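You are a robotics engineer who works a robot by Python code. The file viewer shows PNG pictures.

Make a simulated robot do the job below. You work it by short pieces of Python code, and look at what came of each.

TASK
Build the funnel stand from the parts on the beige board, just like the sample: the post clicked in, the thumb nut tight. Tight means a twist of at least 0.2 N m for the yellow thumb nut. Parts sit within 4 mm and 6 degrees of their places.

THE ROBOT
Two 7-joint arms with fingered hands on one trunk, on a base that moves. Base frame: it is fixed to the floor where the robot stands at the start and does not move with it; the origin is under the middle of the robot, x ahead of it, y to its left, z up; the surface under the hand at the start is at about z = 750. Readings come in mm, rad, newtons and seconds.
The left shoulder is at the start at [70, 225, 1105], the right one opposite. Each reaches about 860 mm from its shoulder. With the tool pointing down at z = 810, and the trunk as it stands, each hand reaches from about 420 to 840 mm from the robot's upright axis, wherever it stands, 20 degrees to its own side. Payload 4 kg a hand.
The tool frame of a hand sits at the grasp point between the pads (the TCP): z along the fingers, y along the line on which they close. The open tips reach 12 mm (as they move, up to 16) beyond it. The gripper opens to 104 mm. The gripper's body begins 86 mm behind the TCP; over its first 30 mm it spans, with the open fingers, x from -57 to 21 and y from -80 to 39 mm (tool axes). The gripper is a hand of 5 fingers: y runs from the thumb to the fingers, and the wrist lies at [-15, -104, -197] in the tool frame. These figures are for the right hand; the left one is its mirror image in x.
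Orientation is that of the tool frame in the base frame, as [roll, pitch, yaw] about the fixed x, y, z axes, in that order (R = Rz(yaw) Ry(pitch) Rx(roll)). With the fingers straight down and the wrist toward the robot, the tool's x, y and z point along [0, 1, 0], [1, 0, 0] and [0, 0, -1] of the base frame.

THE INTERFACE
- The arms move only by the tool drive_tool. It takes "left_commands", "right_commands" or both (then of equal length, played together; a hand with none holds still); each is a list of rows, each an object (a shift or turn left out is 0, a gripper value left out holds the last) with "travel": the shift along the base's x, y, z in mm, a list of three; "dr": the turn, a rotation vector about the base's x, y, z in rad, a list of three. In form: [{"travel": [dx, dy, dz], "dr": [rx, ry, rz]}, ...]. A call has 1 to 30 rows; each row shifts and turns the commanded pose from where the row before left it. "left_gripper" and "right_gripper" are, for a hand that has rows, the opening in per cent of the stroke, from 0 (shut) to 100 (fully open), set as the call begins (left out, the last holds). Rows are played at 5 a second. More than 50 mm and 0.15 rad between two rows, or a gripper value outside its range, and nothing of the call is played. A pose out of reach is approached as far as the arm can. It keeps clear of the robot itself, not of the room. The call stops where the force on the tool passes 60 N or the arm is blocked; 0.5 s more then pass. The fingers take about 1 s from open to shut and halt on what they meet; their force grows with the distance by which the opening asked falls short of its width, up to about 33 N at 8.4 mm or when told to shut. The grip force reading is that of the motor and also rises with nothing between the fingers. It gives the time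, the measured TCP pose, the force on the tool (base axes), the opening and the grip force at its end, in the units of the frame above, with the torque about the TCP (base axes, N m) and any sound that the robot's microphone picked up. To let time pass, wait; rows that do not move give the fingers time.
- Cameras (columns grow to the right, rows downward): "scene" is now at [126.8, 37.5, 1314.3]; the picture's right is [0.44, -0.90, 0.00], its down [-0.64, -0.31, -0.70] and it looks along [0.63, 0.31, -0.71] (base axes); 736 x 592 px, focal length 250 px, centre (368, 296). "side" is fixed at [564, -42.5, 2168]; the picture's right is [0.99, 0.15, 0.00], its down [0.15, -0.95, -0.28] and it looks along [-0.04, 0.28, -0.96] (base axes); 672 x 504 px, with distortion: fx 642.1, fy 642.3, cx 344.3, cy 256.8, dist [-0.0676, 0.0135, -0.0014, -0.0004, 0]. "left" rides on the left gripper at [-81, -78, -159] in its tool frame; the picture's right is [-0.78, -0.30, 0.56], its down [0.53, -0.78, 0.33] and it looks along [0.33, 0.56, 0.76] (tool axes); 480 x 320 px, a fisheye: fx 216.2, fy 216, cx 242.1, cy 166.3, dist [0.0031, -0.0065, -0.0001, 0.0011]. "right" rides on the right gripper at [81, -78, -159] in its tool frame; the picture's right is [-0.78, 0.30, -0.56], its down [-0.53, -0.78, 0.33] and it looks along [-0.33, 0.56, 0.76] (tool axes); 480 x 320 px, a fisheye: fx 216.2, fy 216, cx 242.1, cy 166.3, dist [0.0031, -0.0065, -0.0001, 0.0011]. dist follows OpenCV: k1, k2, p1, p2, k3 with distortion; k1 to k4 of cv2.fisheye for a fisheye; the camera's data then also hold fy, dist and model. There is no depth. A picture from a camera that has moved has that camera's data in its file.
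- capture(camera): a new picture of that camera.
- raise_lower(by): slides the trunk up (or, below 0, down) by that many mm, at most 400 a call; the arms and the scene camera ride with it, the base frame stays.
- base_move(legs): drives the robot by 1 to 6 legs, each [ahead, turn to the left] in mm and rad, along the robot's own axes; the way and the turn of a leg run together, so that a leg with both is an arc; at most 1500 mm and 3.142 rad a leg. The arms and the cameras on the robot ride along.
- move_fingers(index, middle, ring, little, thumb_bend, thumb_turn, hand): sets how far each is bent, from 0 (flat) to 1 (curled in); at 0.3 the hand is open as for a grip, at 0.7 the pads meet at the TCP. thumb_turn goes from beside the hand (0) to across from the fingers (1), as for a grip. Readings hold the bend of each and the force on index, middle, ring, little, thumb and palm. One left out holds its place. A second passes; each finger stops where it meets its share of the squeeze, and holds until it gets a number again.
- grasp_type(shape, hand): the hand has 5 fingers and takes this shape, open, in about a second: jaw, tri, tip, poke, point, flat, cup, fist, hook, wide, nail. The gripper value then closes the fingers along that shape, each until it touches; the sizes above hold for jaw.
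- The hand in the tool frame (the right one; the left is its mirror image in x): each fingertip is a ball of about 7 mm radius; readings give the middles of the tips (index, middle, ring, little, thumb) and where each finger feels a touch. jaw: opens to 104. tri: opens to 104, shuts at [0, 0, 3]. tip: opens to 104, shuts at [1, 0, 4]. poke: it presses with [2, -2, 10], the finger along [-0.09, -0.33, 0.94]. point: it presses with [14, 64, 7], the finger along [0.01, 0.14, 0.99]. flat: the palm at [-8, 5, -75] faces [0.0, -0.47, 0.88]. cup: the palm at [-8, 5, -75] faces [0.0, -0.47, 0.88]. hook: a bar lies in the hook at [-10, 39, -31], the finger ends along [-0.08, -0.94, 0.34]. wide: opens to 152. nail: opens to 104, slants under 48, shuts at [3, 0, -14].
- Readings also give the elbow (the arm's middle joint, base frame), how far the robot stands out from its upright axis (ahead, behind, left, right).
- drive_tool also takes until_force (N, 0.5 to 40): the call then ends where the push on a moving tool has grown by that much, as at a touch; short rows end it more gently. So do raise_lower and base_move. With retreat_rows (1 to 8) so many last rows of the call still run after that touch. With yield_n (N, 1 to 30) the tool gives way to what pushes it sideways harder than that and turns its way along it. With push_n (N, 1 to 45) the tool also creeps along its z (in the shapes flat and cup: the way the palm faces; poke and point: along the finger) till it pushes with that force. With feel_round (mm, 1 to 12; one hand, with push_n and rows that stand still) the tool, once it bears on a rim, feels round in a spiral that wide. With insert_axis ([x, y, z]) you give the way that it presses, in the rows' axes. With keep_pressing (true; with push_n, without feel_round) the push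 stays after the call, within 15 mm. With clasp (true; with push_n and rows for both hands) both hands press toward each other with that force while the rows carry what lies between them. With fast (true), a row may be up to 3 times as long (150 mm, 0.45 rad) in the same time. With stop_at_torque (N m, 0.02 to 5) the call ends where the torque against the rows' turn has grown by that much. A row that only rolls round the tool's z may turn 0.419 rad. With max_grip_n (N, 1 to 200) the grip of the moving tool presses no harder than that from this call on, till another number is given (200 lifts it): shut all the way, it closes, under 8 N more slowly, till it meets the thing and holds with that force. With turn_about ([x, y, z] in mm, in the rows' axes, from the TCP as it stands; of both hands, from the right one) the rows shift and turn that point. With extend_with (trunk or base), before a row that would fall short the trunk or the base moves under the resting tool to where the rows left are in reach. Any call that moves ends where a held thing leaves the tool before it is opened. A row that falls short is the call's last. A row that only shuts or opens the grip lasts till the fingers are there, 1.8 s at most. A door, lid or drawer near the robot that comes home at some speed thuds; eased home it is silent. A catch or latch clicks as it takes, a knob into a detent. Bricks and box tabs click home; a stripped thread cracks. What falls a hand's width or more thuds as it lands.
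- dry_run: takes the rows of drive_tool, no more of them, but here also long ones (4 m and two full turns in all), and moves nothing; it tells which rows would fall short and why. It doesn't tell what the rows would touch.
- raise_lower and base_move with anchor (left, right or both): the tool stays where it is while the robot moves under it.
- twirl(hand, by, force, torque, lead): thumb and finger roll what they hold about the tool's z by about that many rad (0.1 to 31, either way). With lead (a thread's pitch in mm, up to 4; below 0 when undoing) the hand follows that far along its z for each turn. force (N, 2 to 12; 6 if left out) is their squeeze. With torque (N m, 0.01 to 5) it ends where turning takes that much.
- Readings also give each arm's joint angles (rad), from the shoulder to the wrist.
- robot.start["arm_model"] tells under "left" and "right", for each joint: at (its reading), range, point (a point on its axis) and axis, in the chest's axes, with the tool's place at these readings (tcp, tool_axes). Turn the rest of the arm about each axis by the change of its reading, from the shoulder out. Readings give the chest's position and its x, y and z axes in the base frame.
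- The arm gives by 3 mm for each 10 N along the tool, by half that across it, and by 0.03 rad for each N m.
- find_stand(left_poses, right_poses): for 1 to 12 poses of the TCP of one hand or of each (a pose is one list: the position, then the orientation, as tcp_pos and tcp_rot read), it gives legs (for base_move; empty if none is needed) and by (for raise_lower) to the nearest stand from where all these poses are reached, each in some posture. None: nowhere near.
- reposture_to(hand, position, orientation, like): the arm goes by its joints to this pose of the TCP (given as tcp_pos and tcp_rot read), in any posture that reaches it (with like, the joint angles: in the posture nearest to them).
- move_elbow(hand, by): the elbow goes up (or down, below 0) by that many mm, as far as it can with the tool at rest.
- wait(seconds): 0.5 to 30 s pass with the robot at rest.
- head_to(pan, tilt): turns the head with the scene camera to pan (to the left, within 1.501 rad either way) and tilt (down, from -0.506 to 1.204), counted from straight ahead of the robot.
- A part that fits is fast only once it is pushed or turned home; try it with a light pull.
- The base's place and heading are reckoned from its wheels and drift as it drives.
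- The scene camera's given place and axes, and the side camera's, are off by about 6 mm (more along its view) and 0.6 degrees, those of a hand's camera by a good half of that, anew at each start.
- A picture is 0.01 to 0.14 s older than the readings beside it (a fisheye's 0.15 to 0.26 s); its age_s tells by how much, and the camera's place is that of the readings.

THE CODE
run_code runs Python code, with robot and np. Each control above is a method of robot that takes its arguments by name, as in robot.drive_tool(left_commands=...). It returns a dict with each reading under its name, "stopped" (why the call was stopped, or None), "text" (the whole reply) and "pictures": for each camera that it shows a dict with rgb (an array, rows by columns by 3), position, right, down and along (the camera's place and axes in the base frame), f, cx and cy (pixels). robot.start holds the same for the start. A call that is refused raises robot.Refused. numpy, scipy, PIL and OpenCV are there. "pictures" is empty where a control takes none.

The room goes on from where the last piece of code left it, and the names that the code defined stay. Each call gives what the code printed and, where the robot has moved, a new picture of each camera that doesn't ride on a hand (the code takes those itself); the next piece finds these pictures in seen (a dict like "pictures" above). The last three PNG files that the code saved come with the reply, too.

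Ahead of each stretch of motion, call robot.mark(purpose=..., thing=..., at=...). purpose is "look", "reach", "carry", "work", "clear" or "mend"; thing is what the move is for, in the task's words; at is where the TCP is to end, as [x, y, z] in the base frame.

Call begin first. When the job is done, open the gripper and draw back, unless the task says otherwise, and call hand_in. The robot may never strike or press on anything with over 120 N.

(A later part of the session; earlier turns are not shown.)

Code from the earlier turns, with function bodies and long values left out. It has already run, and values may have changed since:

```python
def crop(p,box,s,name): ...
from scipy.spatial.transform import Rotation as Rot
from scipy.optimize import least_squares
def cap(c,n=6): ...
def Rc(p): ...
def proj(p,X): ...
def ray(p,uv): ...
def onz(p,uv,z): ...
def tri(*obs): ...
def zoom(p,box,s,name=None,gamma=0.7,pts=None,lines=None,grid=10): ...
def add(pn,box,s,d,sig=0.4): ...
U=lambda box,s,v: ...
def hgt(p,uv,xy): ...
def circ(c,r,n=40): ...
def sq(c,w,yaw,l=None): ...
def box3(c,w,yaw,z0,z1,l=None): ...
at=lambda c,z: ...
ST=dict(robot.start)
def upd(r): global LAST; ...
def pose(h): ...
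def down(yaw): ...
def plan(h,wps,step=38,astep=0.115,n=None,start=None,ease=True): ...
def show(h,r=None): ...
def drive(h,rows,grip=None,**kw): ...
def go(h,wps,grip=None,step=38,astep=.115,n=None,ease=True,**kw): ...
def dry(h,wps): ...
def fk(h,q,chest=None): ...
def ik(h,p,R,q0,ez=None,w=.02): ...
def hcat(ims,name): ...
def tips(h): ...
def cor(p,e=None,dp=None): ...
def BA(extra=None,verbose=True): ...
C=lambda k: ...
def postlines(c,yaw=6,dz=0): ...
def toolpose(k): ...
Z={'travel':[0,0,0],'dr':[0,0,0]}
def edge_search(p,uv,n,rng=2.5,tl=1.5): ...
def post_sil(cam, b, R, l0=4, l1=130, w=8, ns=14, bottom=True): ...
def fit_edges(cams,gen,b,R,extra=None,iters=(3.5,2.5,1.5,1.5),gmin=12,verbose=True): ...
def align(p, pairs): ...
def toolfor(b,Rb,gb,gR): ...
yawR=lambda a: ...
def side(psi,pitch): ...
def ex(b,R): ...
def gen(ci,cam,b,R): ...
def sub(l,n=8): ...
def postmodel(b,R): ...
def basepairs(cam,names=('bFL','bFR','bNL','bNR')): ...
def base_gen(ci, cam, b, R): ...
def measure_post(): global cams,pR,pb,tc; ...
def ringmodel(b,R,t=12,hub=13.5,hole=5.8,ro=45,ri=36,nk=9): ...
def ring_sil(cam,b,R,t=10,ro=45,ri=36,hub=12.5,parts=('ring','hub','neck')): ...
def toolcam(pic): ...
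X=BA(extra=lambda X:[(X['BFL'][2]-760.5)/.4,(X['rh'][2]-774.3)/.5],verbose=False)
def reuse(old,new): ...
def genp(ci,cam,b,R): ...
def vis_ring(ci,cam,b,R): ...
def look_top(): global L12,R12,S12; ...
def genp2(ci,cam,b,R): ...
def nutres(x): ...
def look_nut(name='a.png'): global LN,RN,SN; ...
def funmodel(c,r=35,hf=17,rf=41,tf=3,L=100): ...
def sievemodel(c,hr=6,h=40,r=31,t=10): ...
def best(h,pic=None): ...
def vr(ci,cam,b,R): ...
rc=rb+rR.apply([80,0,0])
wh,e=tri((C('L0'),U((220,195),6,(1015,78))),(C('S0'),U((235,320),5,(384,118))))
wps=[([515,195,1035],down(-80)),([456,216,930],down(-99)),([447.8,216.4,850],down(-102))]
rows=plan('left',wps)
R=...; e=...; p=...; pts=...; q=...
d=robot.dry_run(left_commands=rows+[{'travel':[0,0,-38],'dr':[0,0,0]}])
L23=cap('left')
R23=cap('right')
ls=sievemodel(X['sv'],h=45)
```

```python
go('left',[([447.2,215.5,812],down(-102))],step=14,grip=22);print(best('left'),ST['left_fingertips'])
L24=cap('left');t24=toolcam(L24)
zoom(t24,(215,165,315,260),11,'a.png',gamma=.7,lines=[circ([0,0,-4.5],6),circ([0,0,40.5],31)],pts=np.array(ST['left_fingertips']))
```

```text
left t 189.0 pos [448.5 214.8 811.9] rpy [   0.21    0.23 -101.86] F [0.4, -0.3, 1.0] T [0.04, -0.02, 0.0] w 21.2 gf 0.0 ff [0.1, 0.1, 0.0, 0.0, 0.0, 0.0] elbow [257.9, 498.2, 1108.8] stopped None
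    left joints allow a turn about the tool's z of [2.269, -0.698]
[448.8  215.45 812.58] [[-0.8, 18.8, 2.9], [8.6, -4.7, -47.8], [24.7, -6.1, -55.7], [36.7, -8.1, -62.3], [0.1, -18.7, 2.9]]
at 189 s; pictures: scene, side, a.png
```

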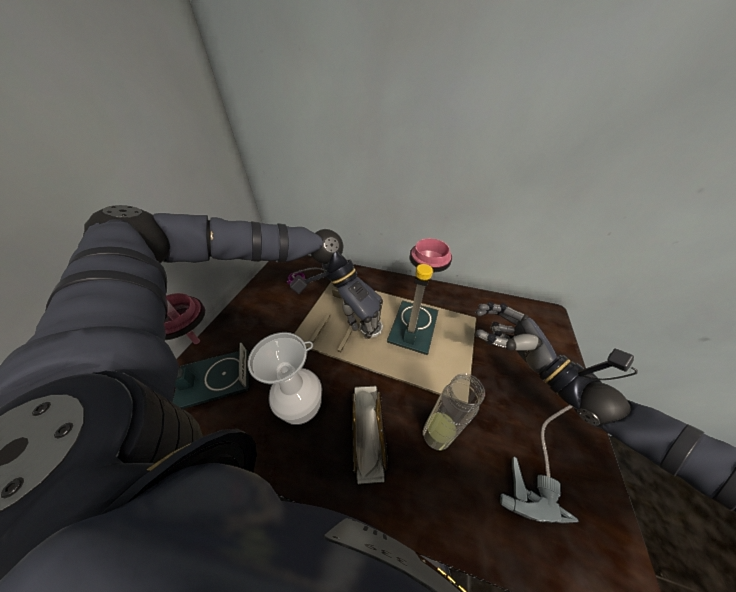

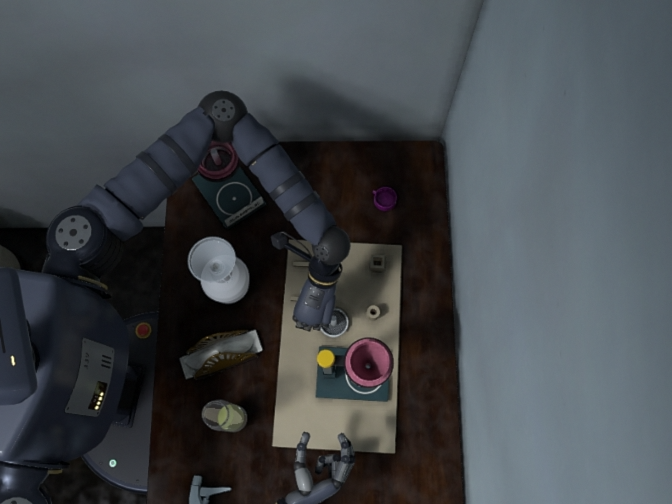

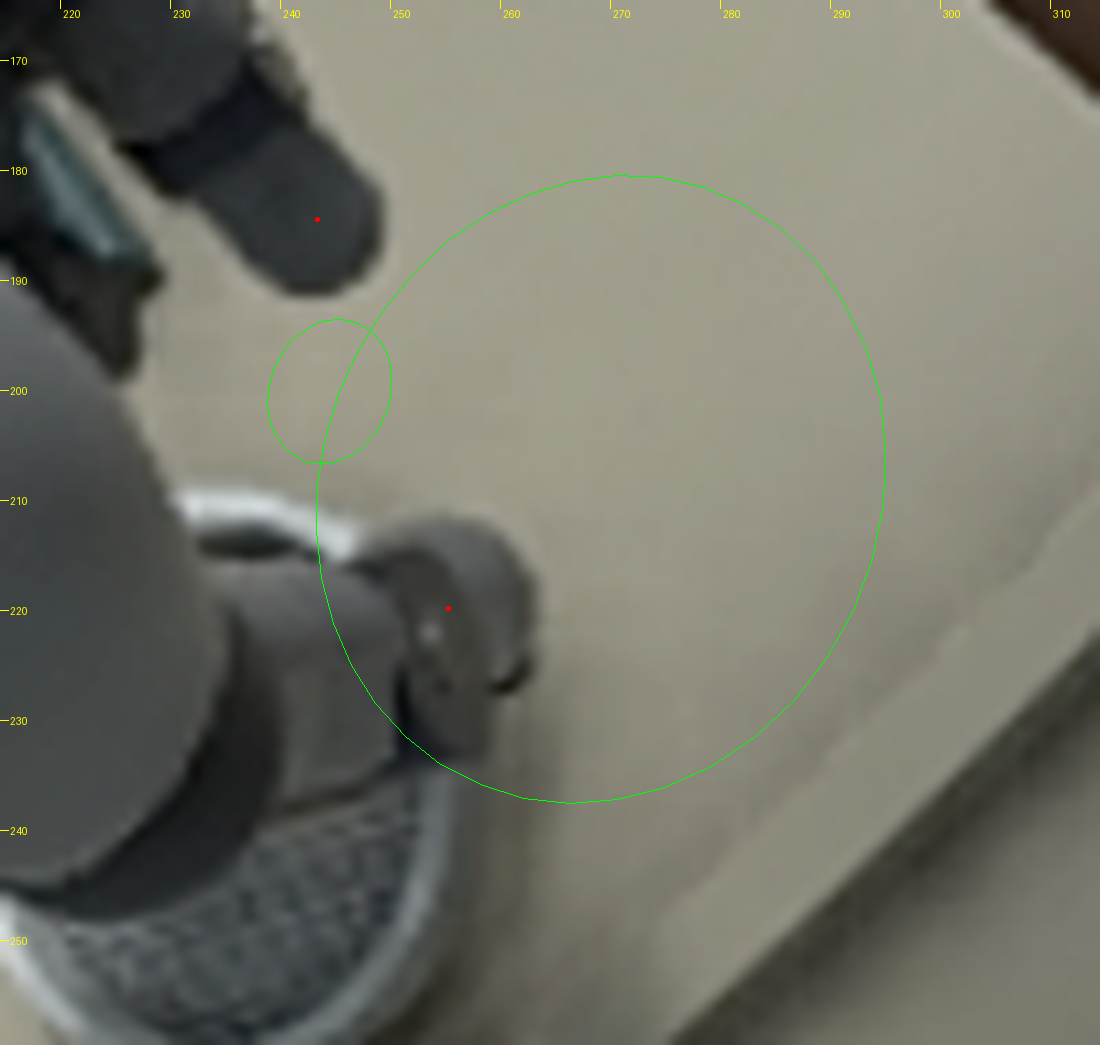

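```python
print(LAST['text'])
R24=cap('right');S24=cap('scene');D24=cap('side')
zoom(cor(R24),(140,190,270,300),9,'a.png',gamma=.7,pts=tips('left'))
hcat([zoom(cor(S24),(335,295,405,360),10,gamma=.6,pts=tips('left')),zoom(cor(D24),(285,290,365,355),9,gamma=.6,pts=tips('left'))],'b.png')
zoom(L24,(160,150,300,300),7,'c.png',gamma=.6)
```

```text
t: 189.0
left_tcp_pos: [448.5, 214.8, 811.9]
left_tcp_rot: [-3.138, 0.004, -0.207]
left_force: [0.4, -0.3, 1.0]
left_ft_torque: [0.04, -0.02, 0.0]
left_gripper_width: 21.2
left_gripper_force: 0.0
left_shape: tip
left_bend: [0.6, 0.93, 0.95, 0.96, 0.62, 1.0]
left_finger forces: [0.1, 0.1, 0.0, 0.0, 0.0, 0.0]
left_fingertips: [[-0.8, 18.8, 2.9], [8.6, -4.7, -47.8], [24.7, -6.1, -55.7], [36.7, -8.1, -62.3], [0.1, -18.7, 2.9]]
left_joint angles: [1.595, 1.031, -1.915, 1.77, 2.178, -1.002, -1.33]
left_elbow: [257.9, 498.2, 1108.8]
right_tcp_pos: [524.5, -33.9, 906.1]
right_tcp_rot: [-3.025, -1.569, 1.557]
right_force: [0.1, 1.0, -0.1]
right_ft_torque: [0.02, 0.0, 0.0]
right_gripper_width: 51.4
right_gripper_force: 0.0
right_shape: tri
right_bend: [0.49, 0.5, 0.95, 0.96, 0.5, 1.0]
right_finger forces: [0.0, 0.0, 0.0, 0.0, 0.1, 0.0]
right_fingertips: [[7.9, 33.1, 4.2], [-9.4, 33.7, 3.8], [-24.8, -6.8, -56.3], [-36.3, -8.1, -61.9], [-0.4, -34.0, 3.5]]
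right_joint angles: [1.11, 0.895, -1.67, 1.789, -2.094, -0.375, -1.463]
right_elbow: [271.1, -466.9, 1010.7]
left joints allow a turn about the tool's z of: [2.269, -0.698]
trunk travel left (down, up): [-603.0, 337.0]
robot x, y, heading: [2.0, 1.4, 0.004]
stands out: [594.0, 270.0, 573.0, 540.0]
chest position: [-0.0, 0.3, 1110.9]
chest axes: [[1.0, 0.0, 0.0], [0.0, 1.0, -0.0001], [0.0, 0.0001, 1.0]]
head pan, tilt: [0.454, 0.791]
at 189 s; pictures: a.png, b.png, c.png
```

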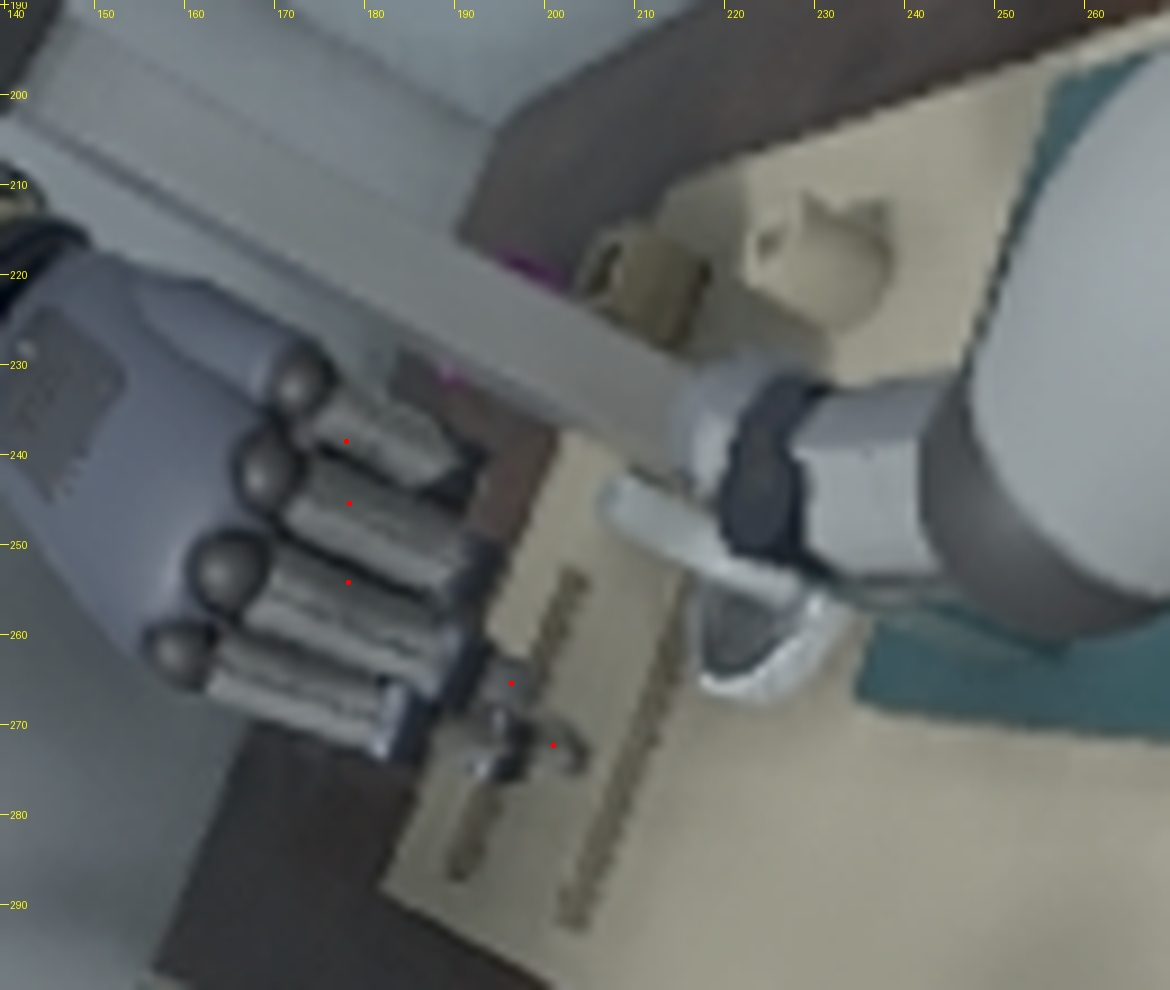

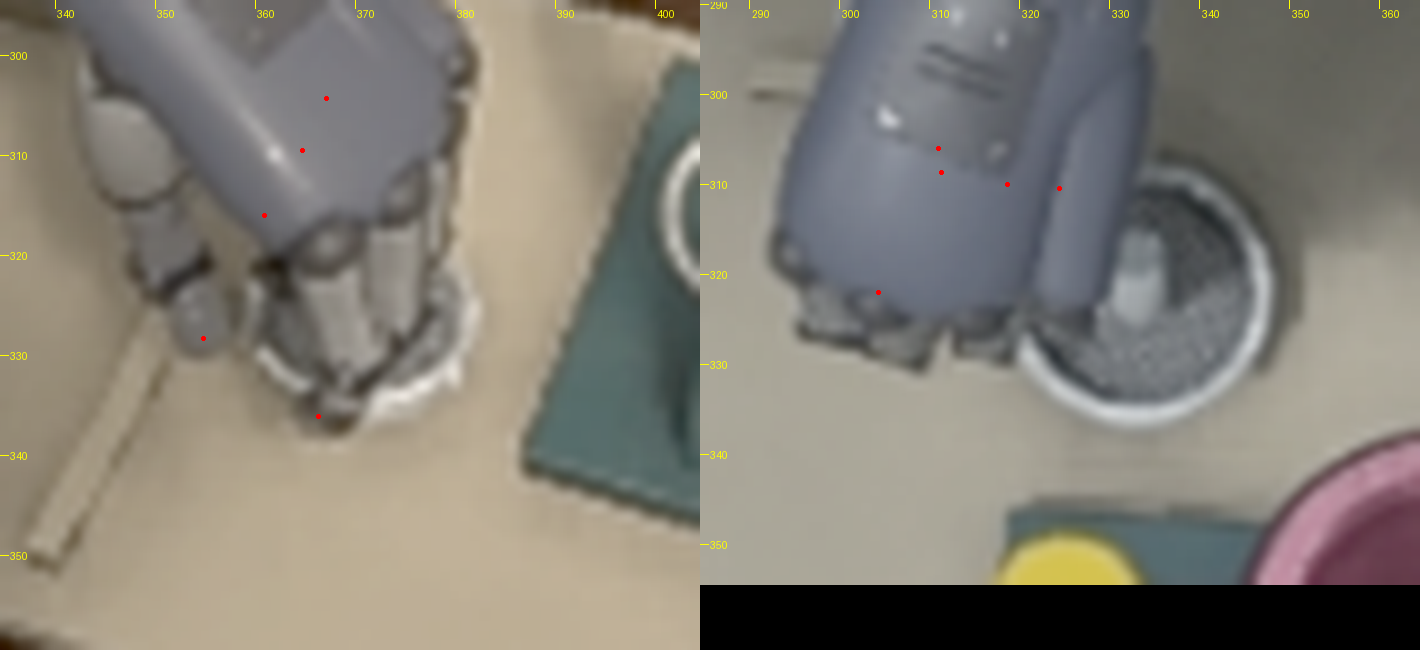

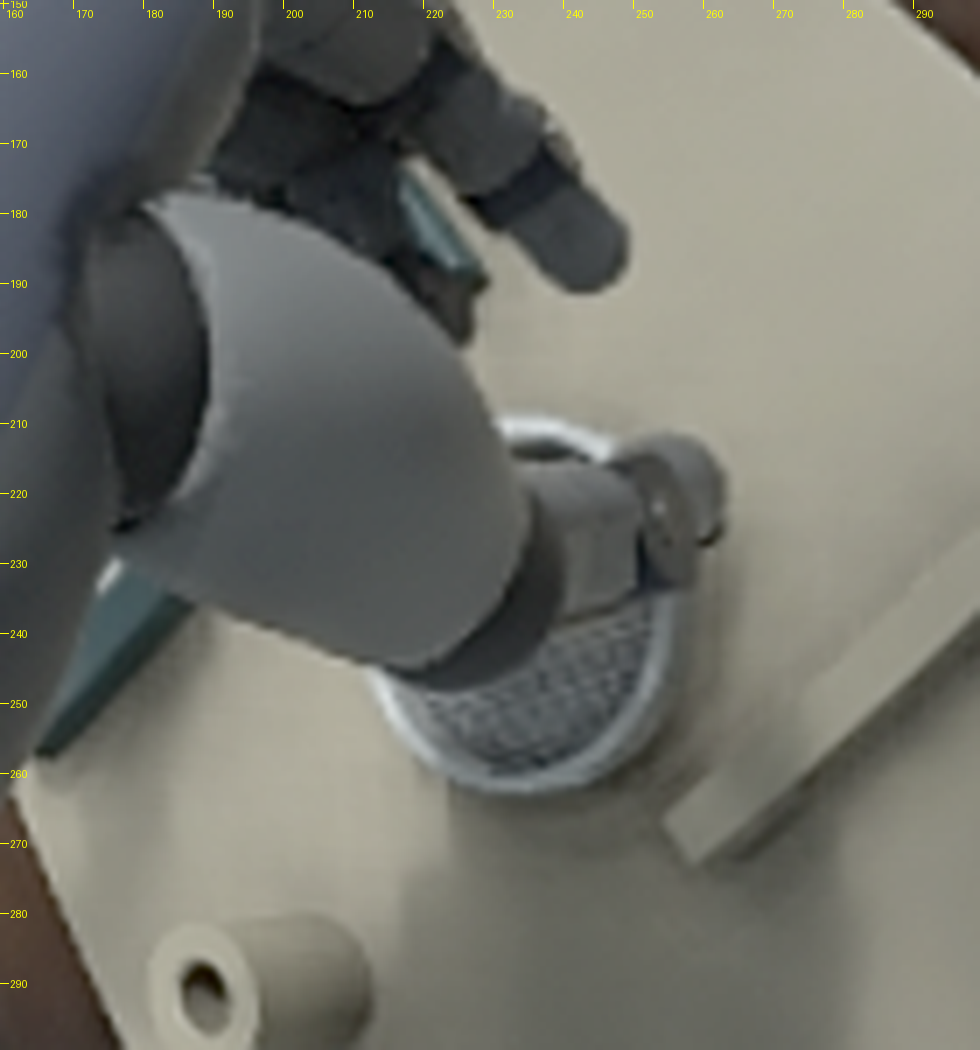

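```python
a=onz(cor(D24),U((285,290),9,(445,295)),771.5);b,e=tri((cor(D24),U((285,290),9,(438,252))),(cor(R24),U((140,190),9,(620,500))));print(a,b,e)
a0=onz(C('D0'),U((280,225),10,(293,920)),771.5);print('old by same method',a0)
# circle fit in left view
rim=[U((160,150),7,v) for v in [(530,419),(575,430),(377,690),(410,745),(470,782),(530,790),(600,765),(645,715)]]
P=np.array([onz(cor(L24),u,771.5) for u in rim]);s=least_squares(lambda x:np.r_[np.linalg.norm(P[:,:2]-x[:2],axis=1)-x[2],(x[2]-31.3)/.5],[505,213,31]);print(s.x,s.fun)
```

```text
[505.06 213.01 771.5 ] [503.02 215.92 810.65] [array([-0.2, -0. ]), array([ 0.1, -0.2])]
old by same method [448.46 217.47 771.5 ]
[502.91 213.4   31.32] [ 0.05 -0.22  0.34  0.2  -0.57 -0.35  0.31  0.31  0.03]
at 189 s; pictures: none, as the robot has not moved
```

```python
robot.mark(purpose='mend',thing='sieve',at=[503.3,212.9,811])
best('left')
rows=[Z]+plan('left',[([503.3,212.9,811],None)],step=14)
drive('left',rows,grip=42);print(best('left'),ST['left_fingertips'])
L25=cap('left');t25=toolcam(L25)
zoom(t25,(215,165,315,260),11,'a.png',gamma=.7,lines=[circ([0,0,-5],6),circ([0,0,39.5],31)],pts=np.array(ST['left_fingertips']))
```

```text
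left t 191.3 pos [502.5 212.2 810.2] rpy [   0.21    0.23 -101.97] F [0.3, 0.0, 0.0] T [0.02, 0.0, 0.01] w 41.7 gf 0.0 ff [0.1, 0.0, 0.1, 0.0, 0.0, 0.0] elbow [292.4, 471.0, 1102.0] stopped None
    left joints allow a turn about the tool's z of [2.094, -0.873]
[502.43 212.71 811.07] [[-0.4, 28.9, 5.1], [8.8, -3.9, -47.5], [24.7, -6.1, -55.7], [36.7, -8.1, -62.3], [0.1, -30.1, 2.7]]
at 191 s; pictures: scene, side, a.png
```

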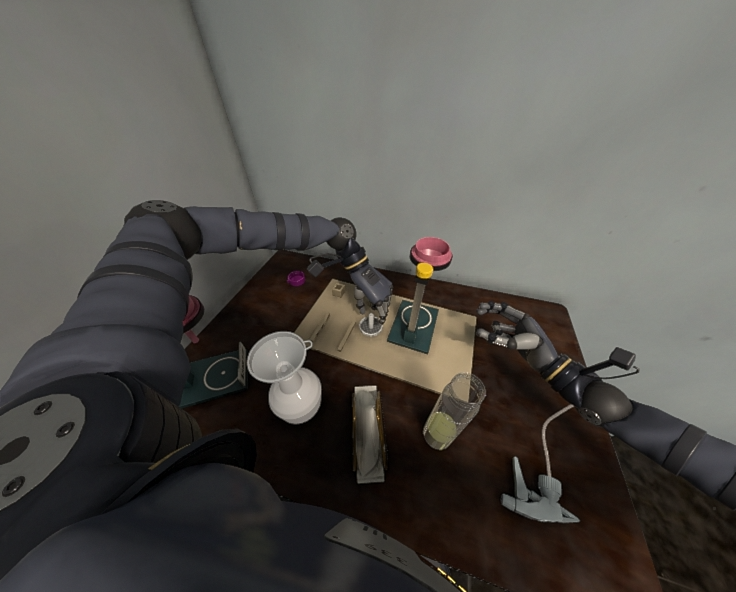

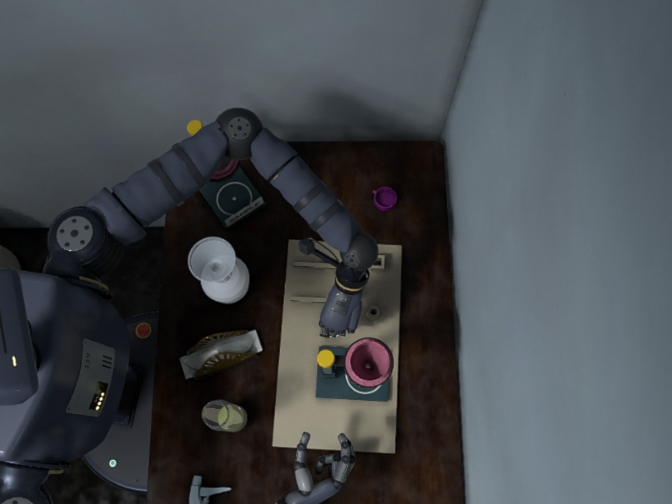

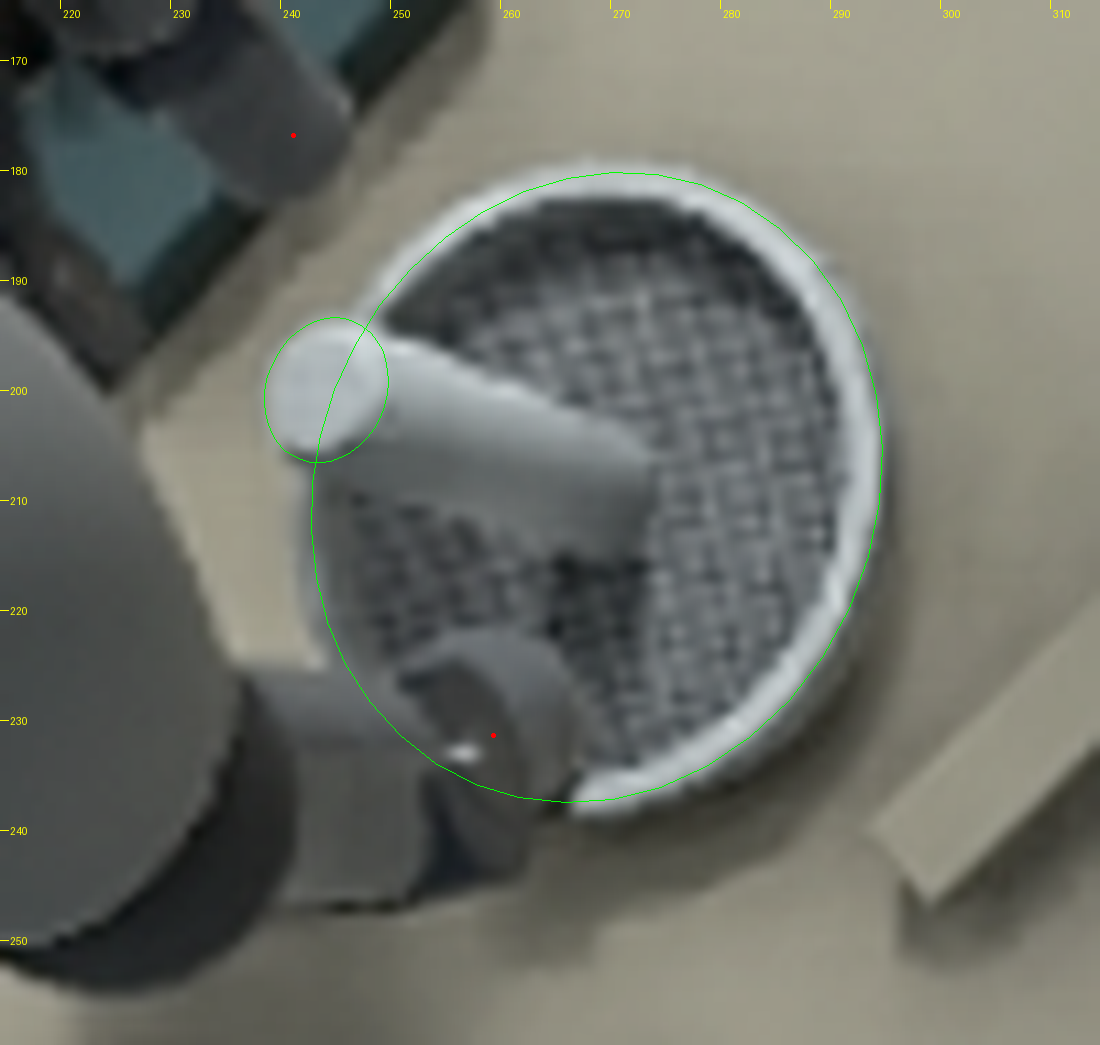

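```python
robot.mark(purpose='reach',thing='sieve',at=[502.5,212.7,811])
drive('left',[Z],grip=0,max_grip_n=6);print(ST['left_fingertips'],LAST.get('left_touch'))
if ST['left_gripper_force']<4.5:
    drive('left',[Z,Z,Z,Z]);print(ST['left_fingertips'],LAST.get('left_touch'))
L26=cap('left');t26=toolcam(L26)
zoom(t26,(215,165,315,260),11,'a.png',gamma=.7,lines=[circ([0,0,-5],6),circ([0,0,39.5],31)],pts=np.array(ST['left_fingertips']))
```

```text
left t 193.2 pos [502.7 212.5 810. ] rpy [   0.21    0.23 -101.86] F [-1.0, 0.3, 0.2] T [-0.02, 0.0, -0.01] w 4.5 gf 5.9 ff [6.4, 0.0, 0.1, 0.0, 6.2, 0.1] elbow [292.4, 471.0, 1102.0] stopped None
    left joints allow a turn about the tool's z of [2.094, -0.873]
[[-1.0, 8.8, 4.4], [8.2, -3.8, -52.0], [24.1, -7.0, -60.1], [35.9, -7.2, -65.8], [-0.9, -13.6, 3.9]] [[-1.3, 3.9, 5.7], None, None, None, [-0.8, -8.6, 2.7]]
at 193 s; pictures: scene, side, a.png
```

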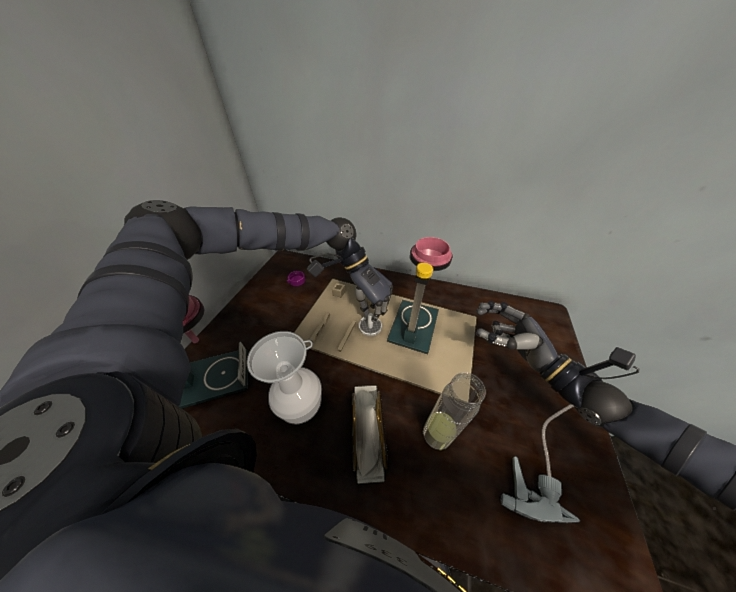

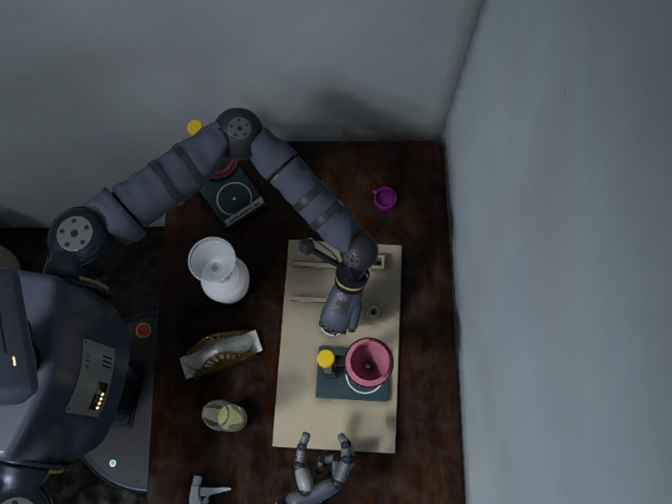

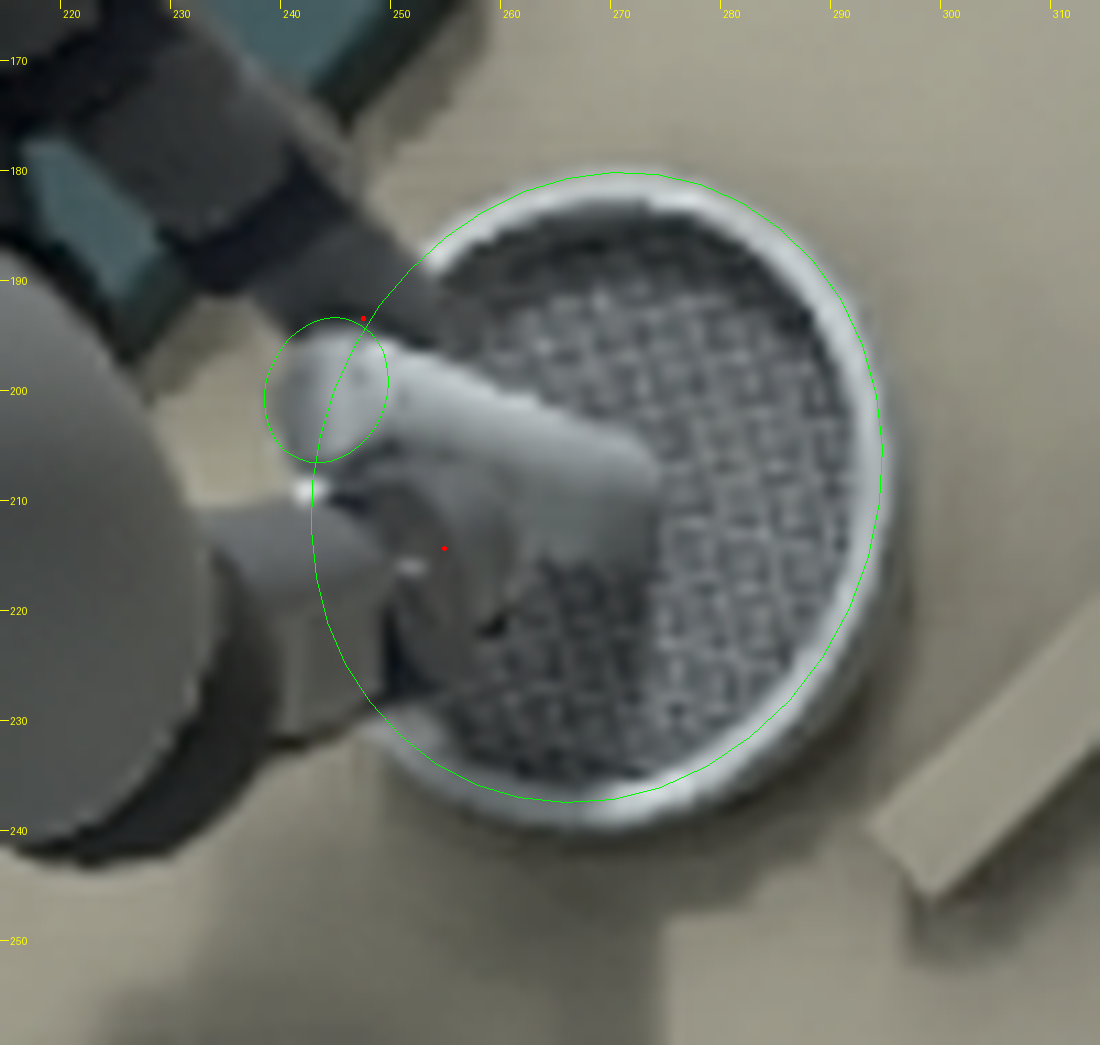

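```python
robot.mark(purpose='carry',thing='sieve',at=[589,109.5,1017])
p=best('left')
rows=plan('left',[(p+[0,6,45],None),([508,224,1025],down(-98)),([545,170,1082],down(-94)),([583,117,1082],down(-90)),([589,109.5,1064],down(-90))],step=32)
print(len(rows),robot.dry_run(left_commands=rows)['text'][:50])
drive('left',rows);print(best('left'),LAST.get('left_touch'))
L27=cap('left');R27=cap('right');S27=cap('scene')
p,R=pose('left');ls=sievemodel(p+R.apply([-1,-1.5,-5]),h=44.5)+funmodel([588,111,1005.5],36,15,43)
hcat([zoom(cor(R27),(90,85,205,205),7,gamma=.7,lines=ls),zoom(cor(S27),(400,200,470,280),8,gamma=.6,lines=ls)],'a.png')
zoom(cor(L27),(210,155,330,275),8,'b.png',gamma=.6,lines=ls)
```

```text
15 every row is in reach
left fingertips at the last 
left t 196.8 pos [ 588.2  110.3 1063.5] rpy [ -0.49   0.   -90.17] F [-0.6, 0.4, 0.1] T [0.0, -0.01, -0.02] w 4.8 gf 5.6 ff [6.6, 0.1, 0.0, 0.0, 6.6, 0.1] elbow [346.3, 377.1, 1213.9] stopped None
    left joints allow a turn about the tool's z of [0.873, -3.491]
[ 588.43  109.98 1063.39] [[-1.2, 4.3, 5.6], None, None, None, [-1.4, -8.4, 3.0]]
at 197 s; pictures: scene, side, a.png, b.png
```

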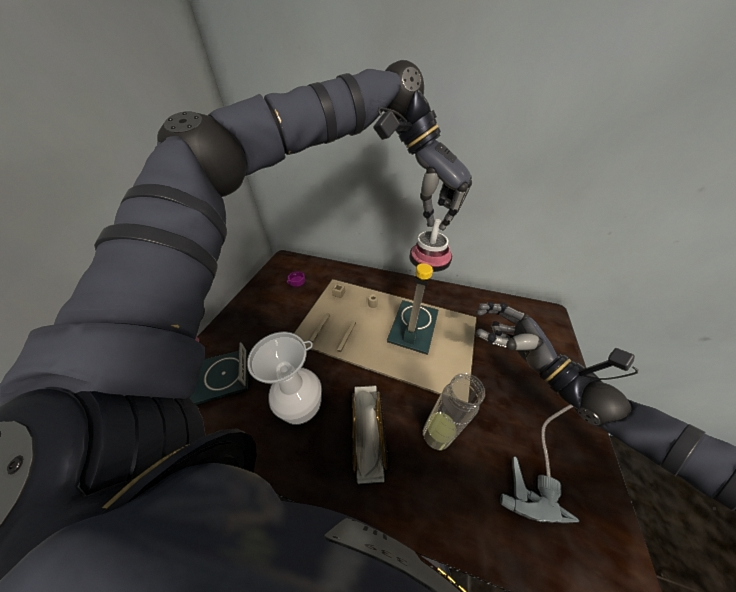

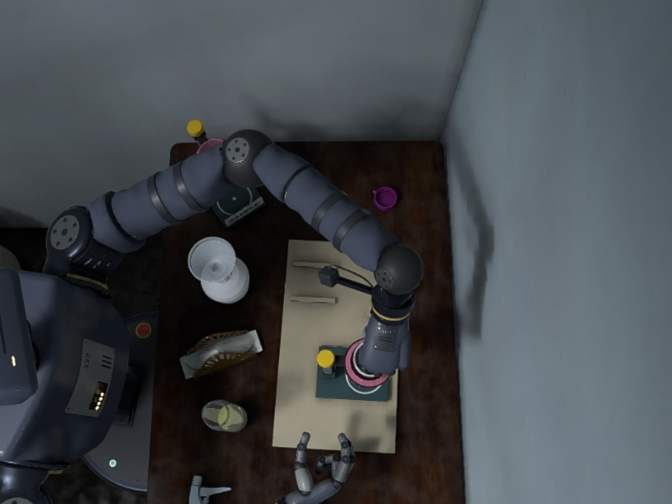

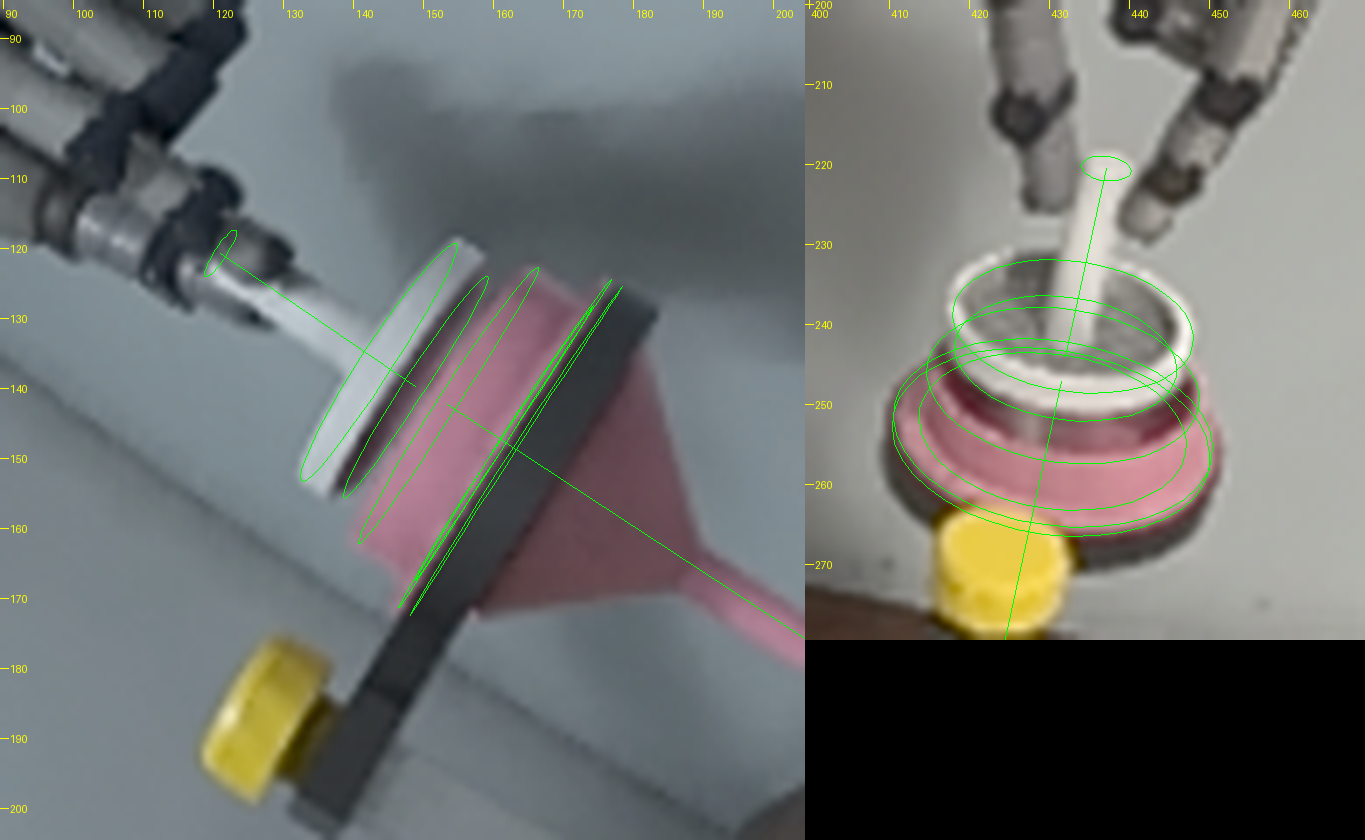

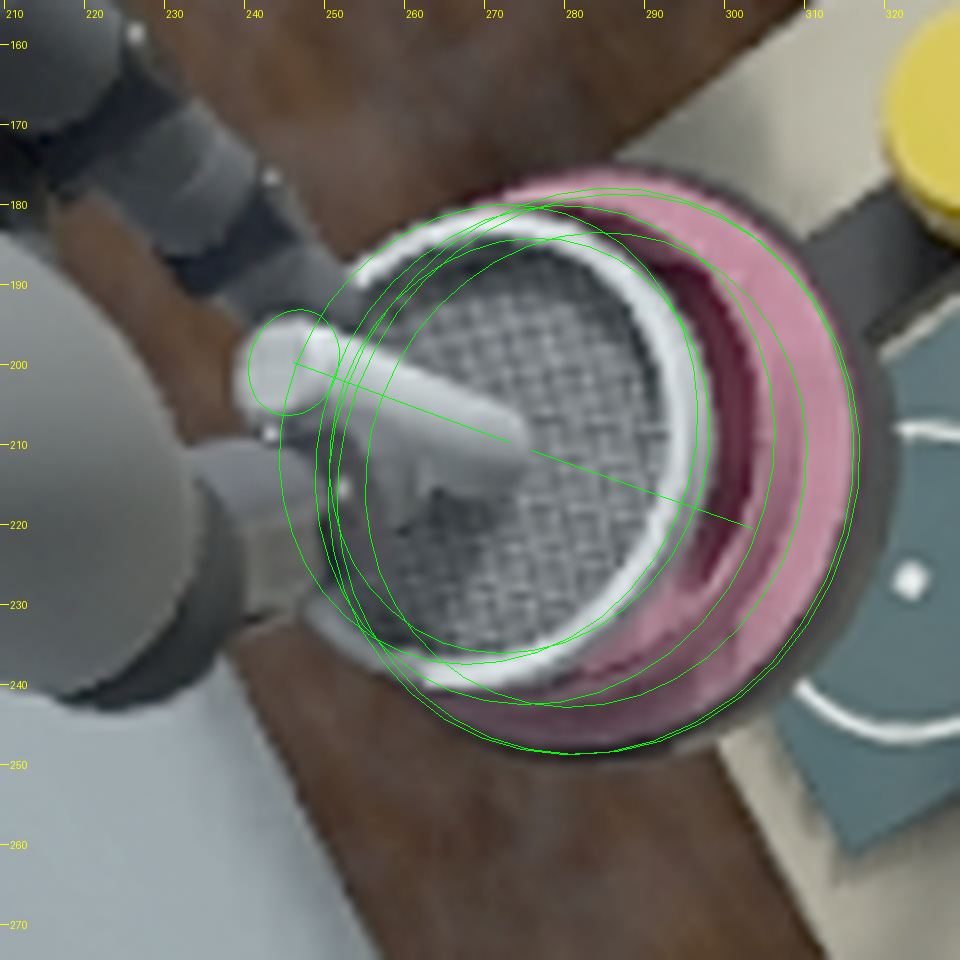

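```python
rows=[{'travel':[.4,-1.4,-3],'dr':[0,0,0]}]+[{'travel':[0,0,-5],'dr':[0,0,0]}]*7+[{'travel':[0,0,-2.5],'dr':[0,0,0]}]*6
drive('left',rows,until_force=2);print(best('left'),LAST.get('left_touch'))
L28=cap('left');R28=cap('right');S28=cap('scene')
hcat([zoom(cor(R28),(105,100,215,215),7,gamma=.7),zoom(cor(S28),(400,215,470,285),8,gamma=.6)],'a.png')
zoom(cor(L28),(210,155,330,275),8,'b.png',gamma=.6)
```

```text
left t 198.2 pos [ 590.1  108.2 1052.1] rpy [ -0.49   0.   -90.17] F [-0.4, -0.3, 0.0] T [-0.02, 0.02, 0.0] w 4.8 gf 5.6 ff [6.8, 0.0, 0.1, 0.0, 6.8, 0.1] elbow [344.5, 377.9, 1209.3] stopped stopped in row 5 (left hand): the force on the tool changed by as much as was asked; the commanded pose now lies on the row's line, as far along as the tool got
    left joints allow a turn about the tool's z of [0.873, -3.665]
    stopped in row 5 (left hand) the force on the tool changed by as much as was asked; the commanded pose now lies on the row's line, as far along as the tool got
[ 590.28  107.81 1052.3 ] [[-1.1, 5.5, 4.4], None, None, None, [-1.0, -8.1, 4.0]]
at 198 s; pictures: scene, side, a.png, b.png
```

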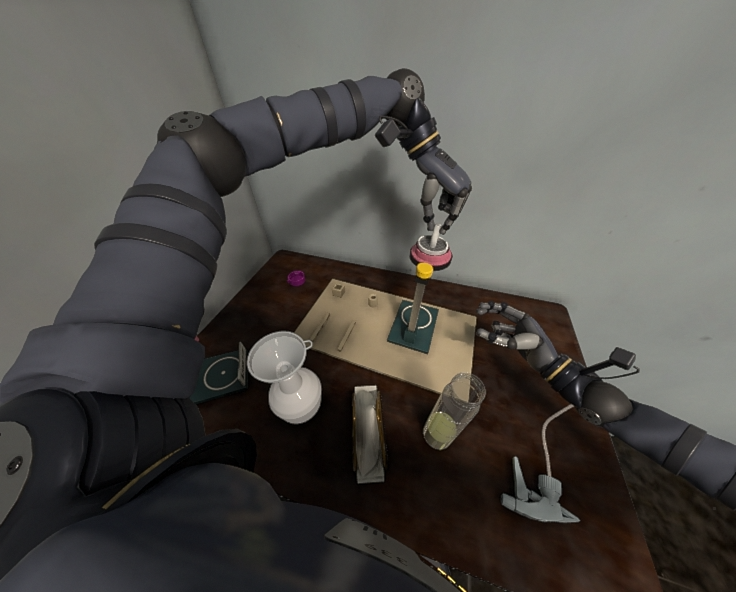

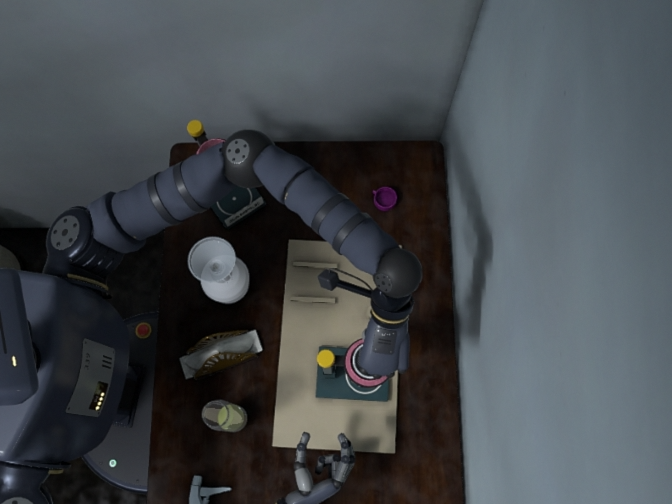

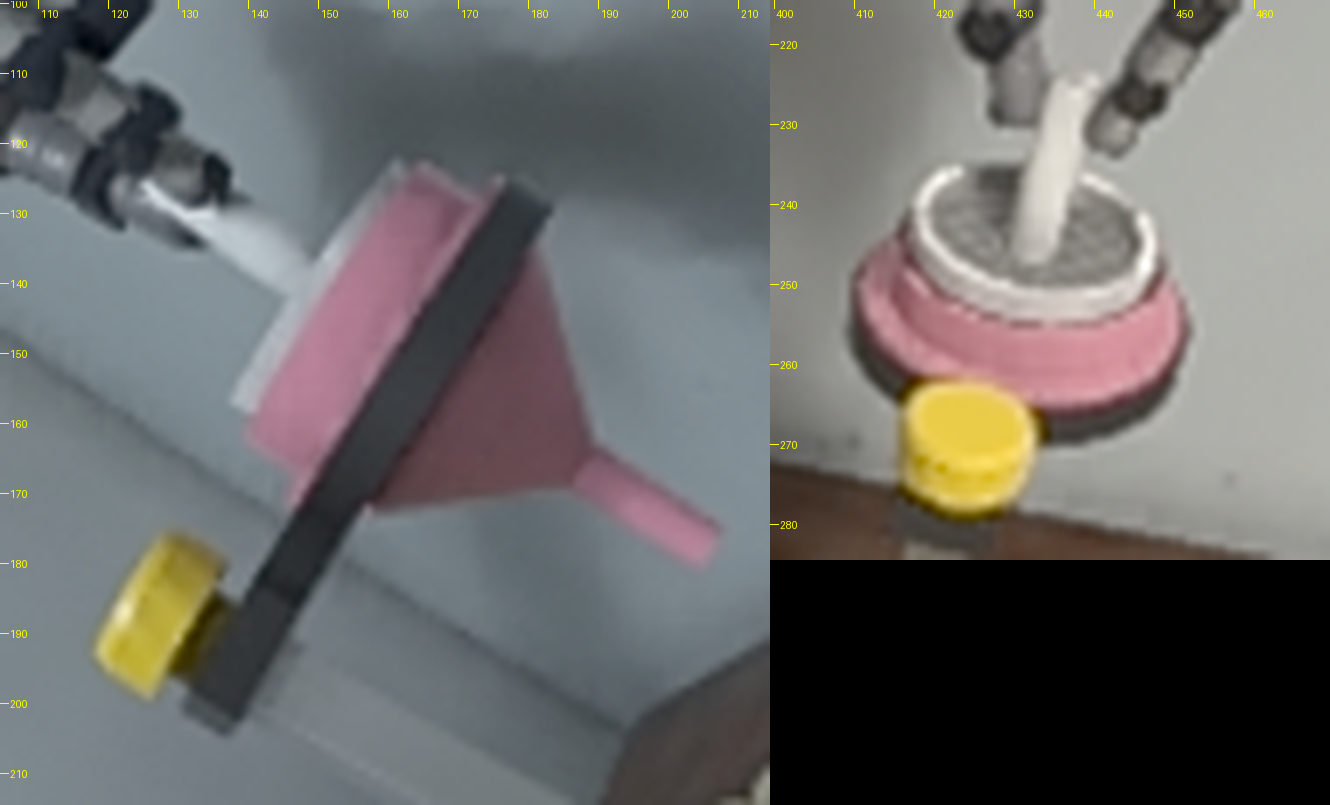

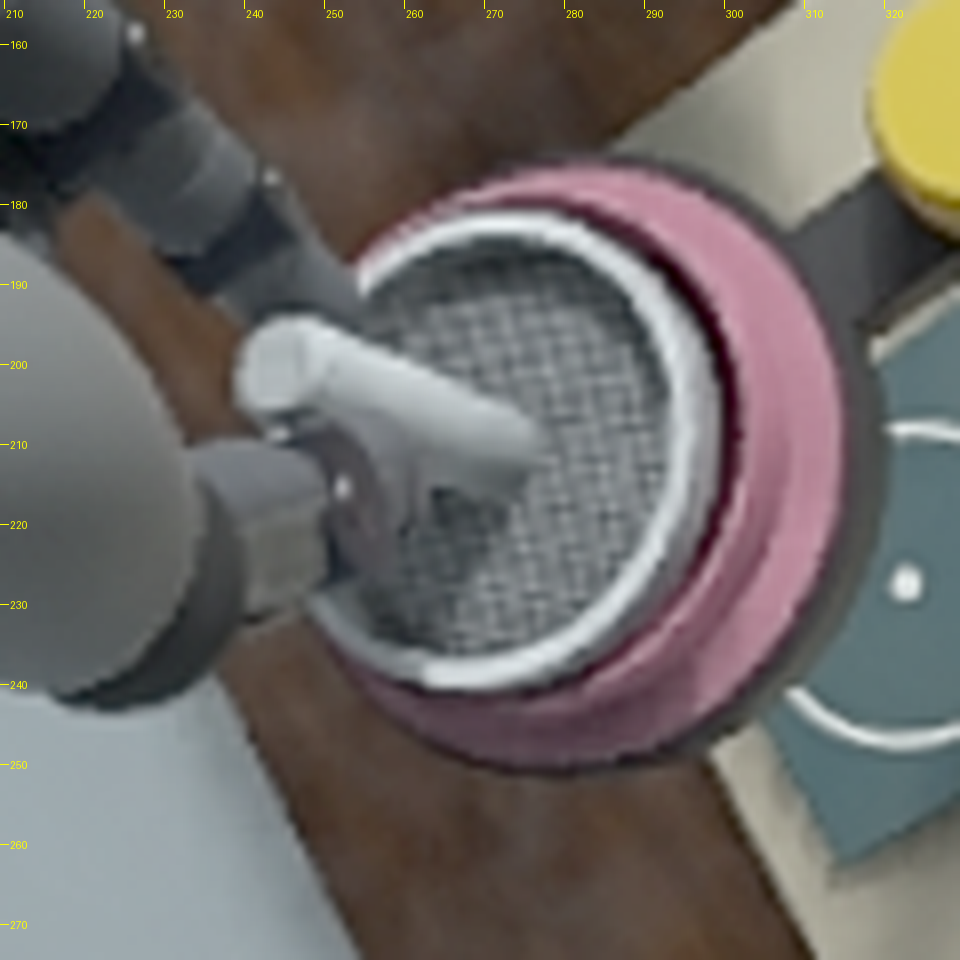

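```python
rows=[{'travel':[-.3,.3,-4],'dr':[0,0,0]}]+[{'travel':[0,0,-4],'dr':[0,0,0]}]*6+[{'travel':[0,0,-2],'dr':[0,0,0]}]*7
drive('left',rows,until_force=3);print(best('left'),LAST.get('left_touch'))
L28=cap('left');R28=cap('right');S28=cap('scene')
hcat([zoom(cor(R28),(105,100,215,215),7,gamma=.7),zoom(cor(S28),(400,215,470,285),8,gamma=.6)],'a.png')
zoom(cor(L28),(210,155,330,275),8,'b.png',gamma=.6)
```

```text
left t 201.1 pos [ 588.   107.5 1019.5] rpy [ -0.26  -0.11 -90.  ] F [0.1, 0.9, 0.3] T [0.02, 0.02, 0.01] w 4.5 gf 6.3 ff [6.8, 0.1, 0.0, 0.1, 6.9, 0.1] elbow [347.5, 383.3, 1193.6] stopped stopped in row 12 (left hand): the force on the tool changed by as much as was asked; the commanded pose now lies on the row's line, as far along as the tool got
    left joints allow a turn about the tool's z of [0.873, -3.665]
    stopped in row 12 (left hand) the force on the tool changed by as much as was asked; the commanded pose now lies on the row's line, as far along as the tool got
[ 588.82  107.66 1019.61] [[-0.5, 4.5, 4.5], None, None, None, [-1.1, -9.1, 4.1]]
at 201 s; pictures: scene, side, a.png, b.png
```

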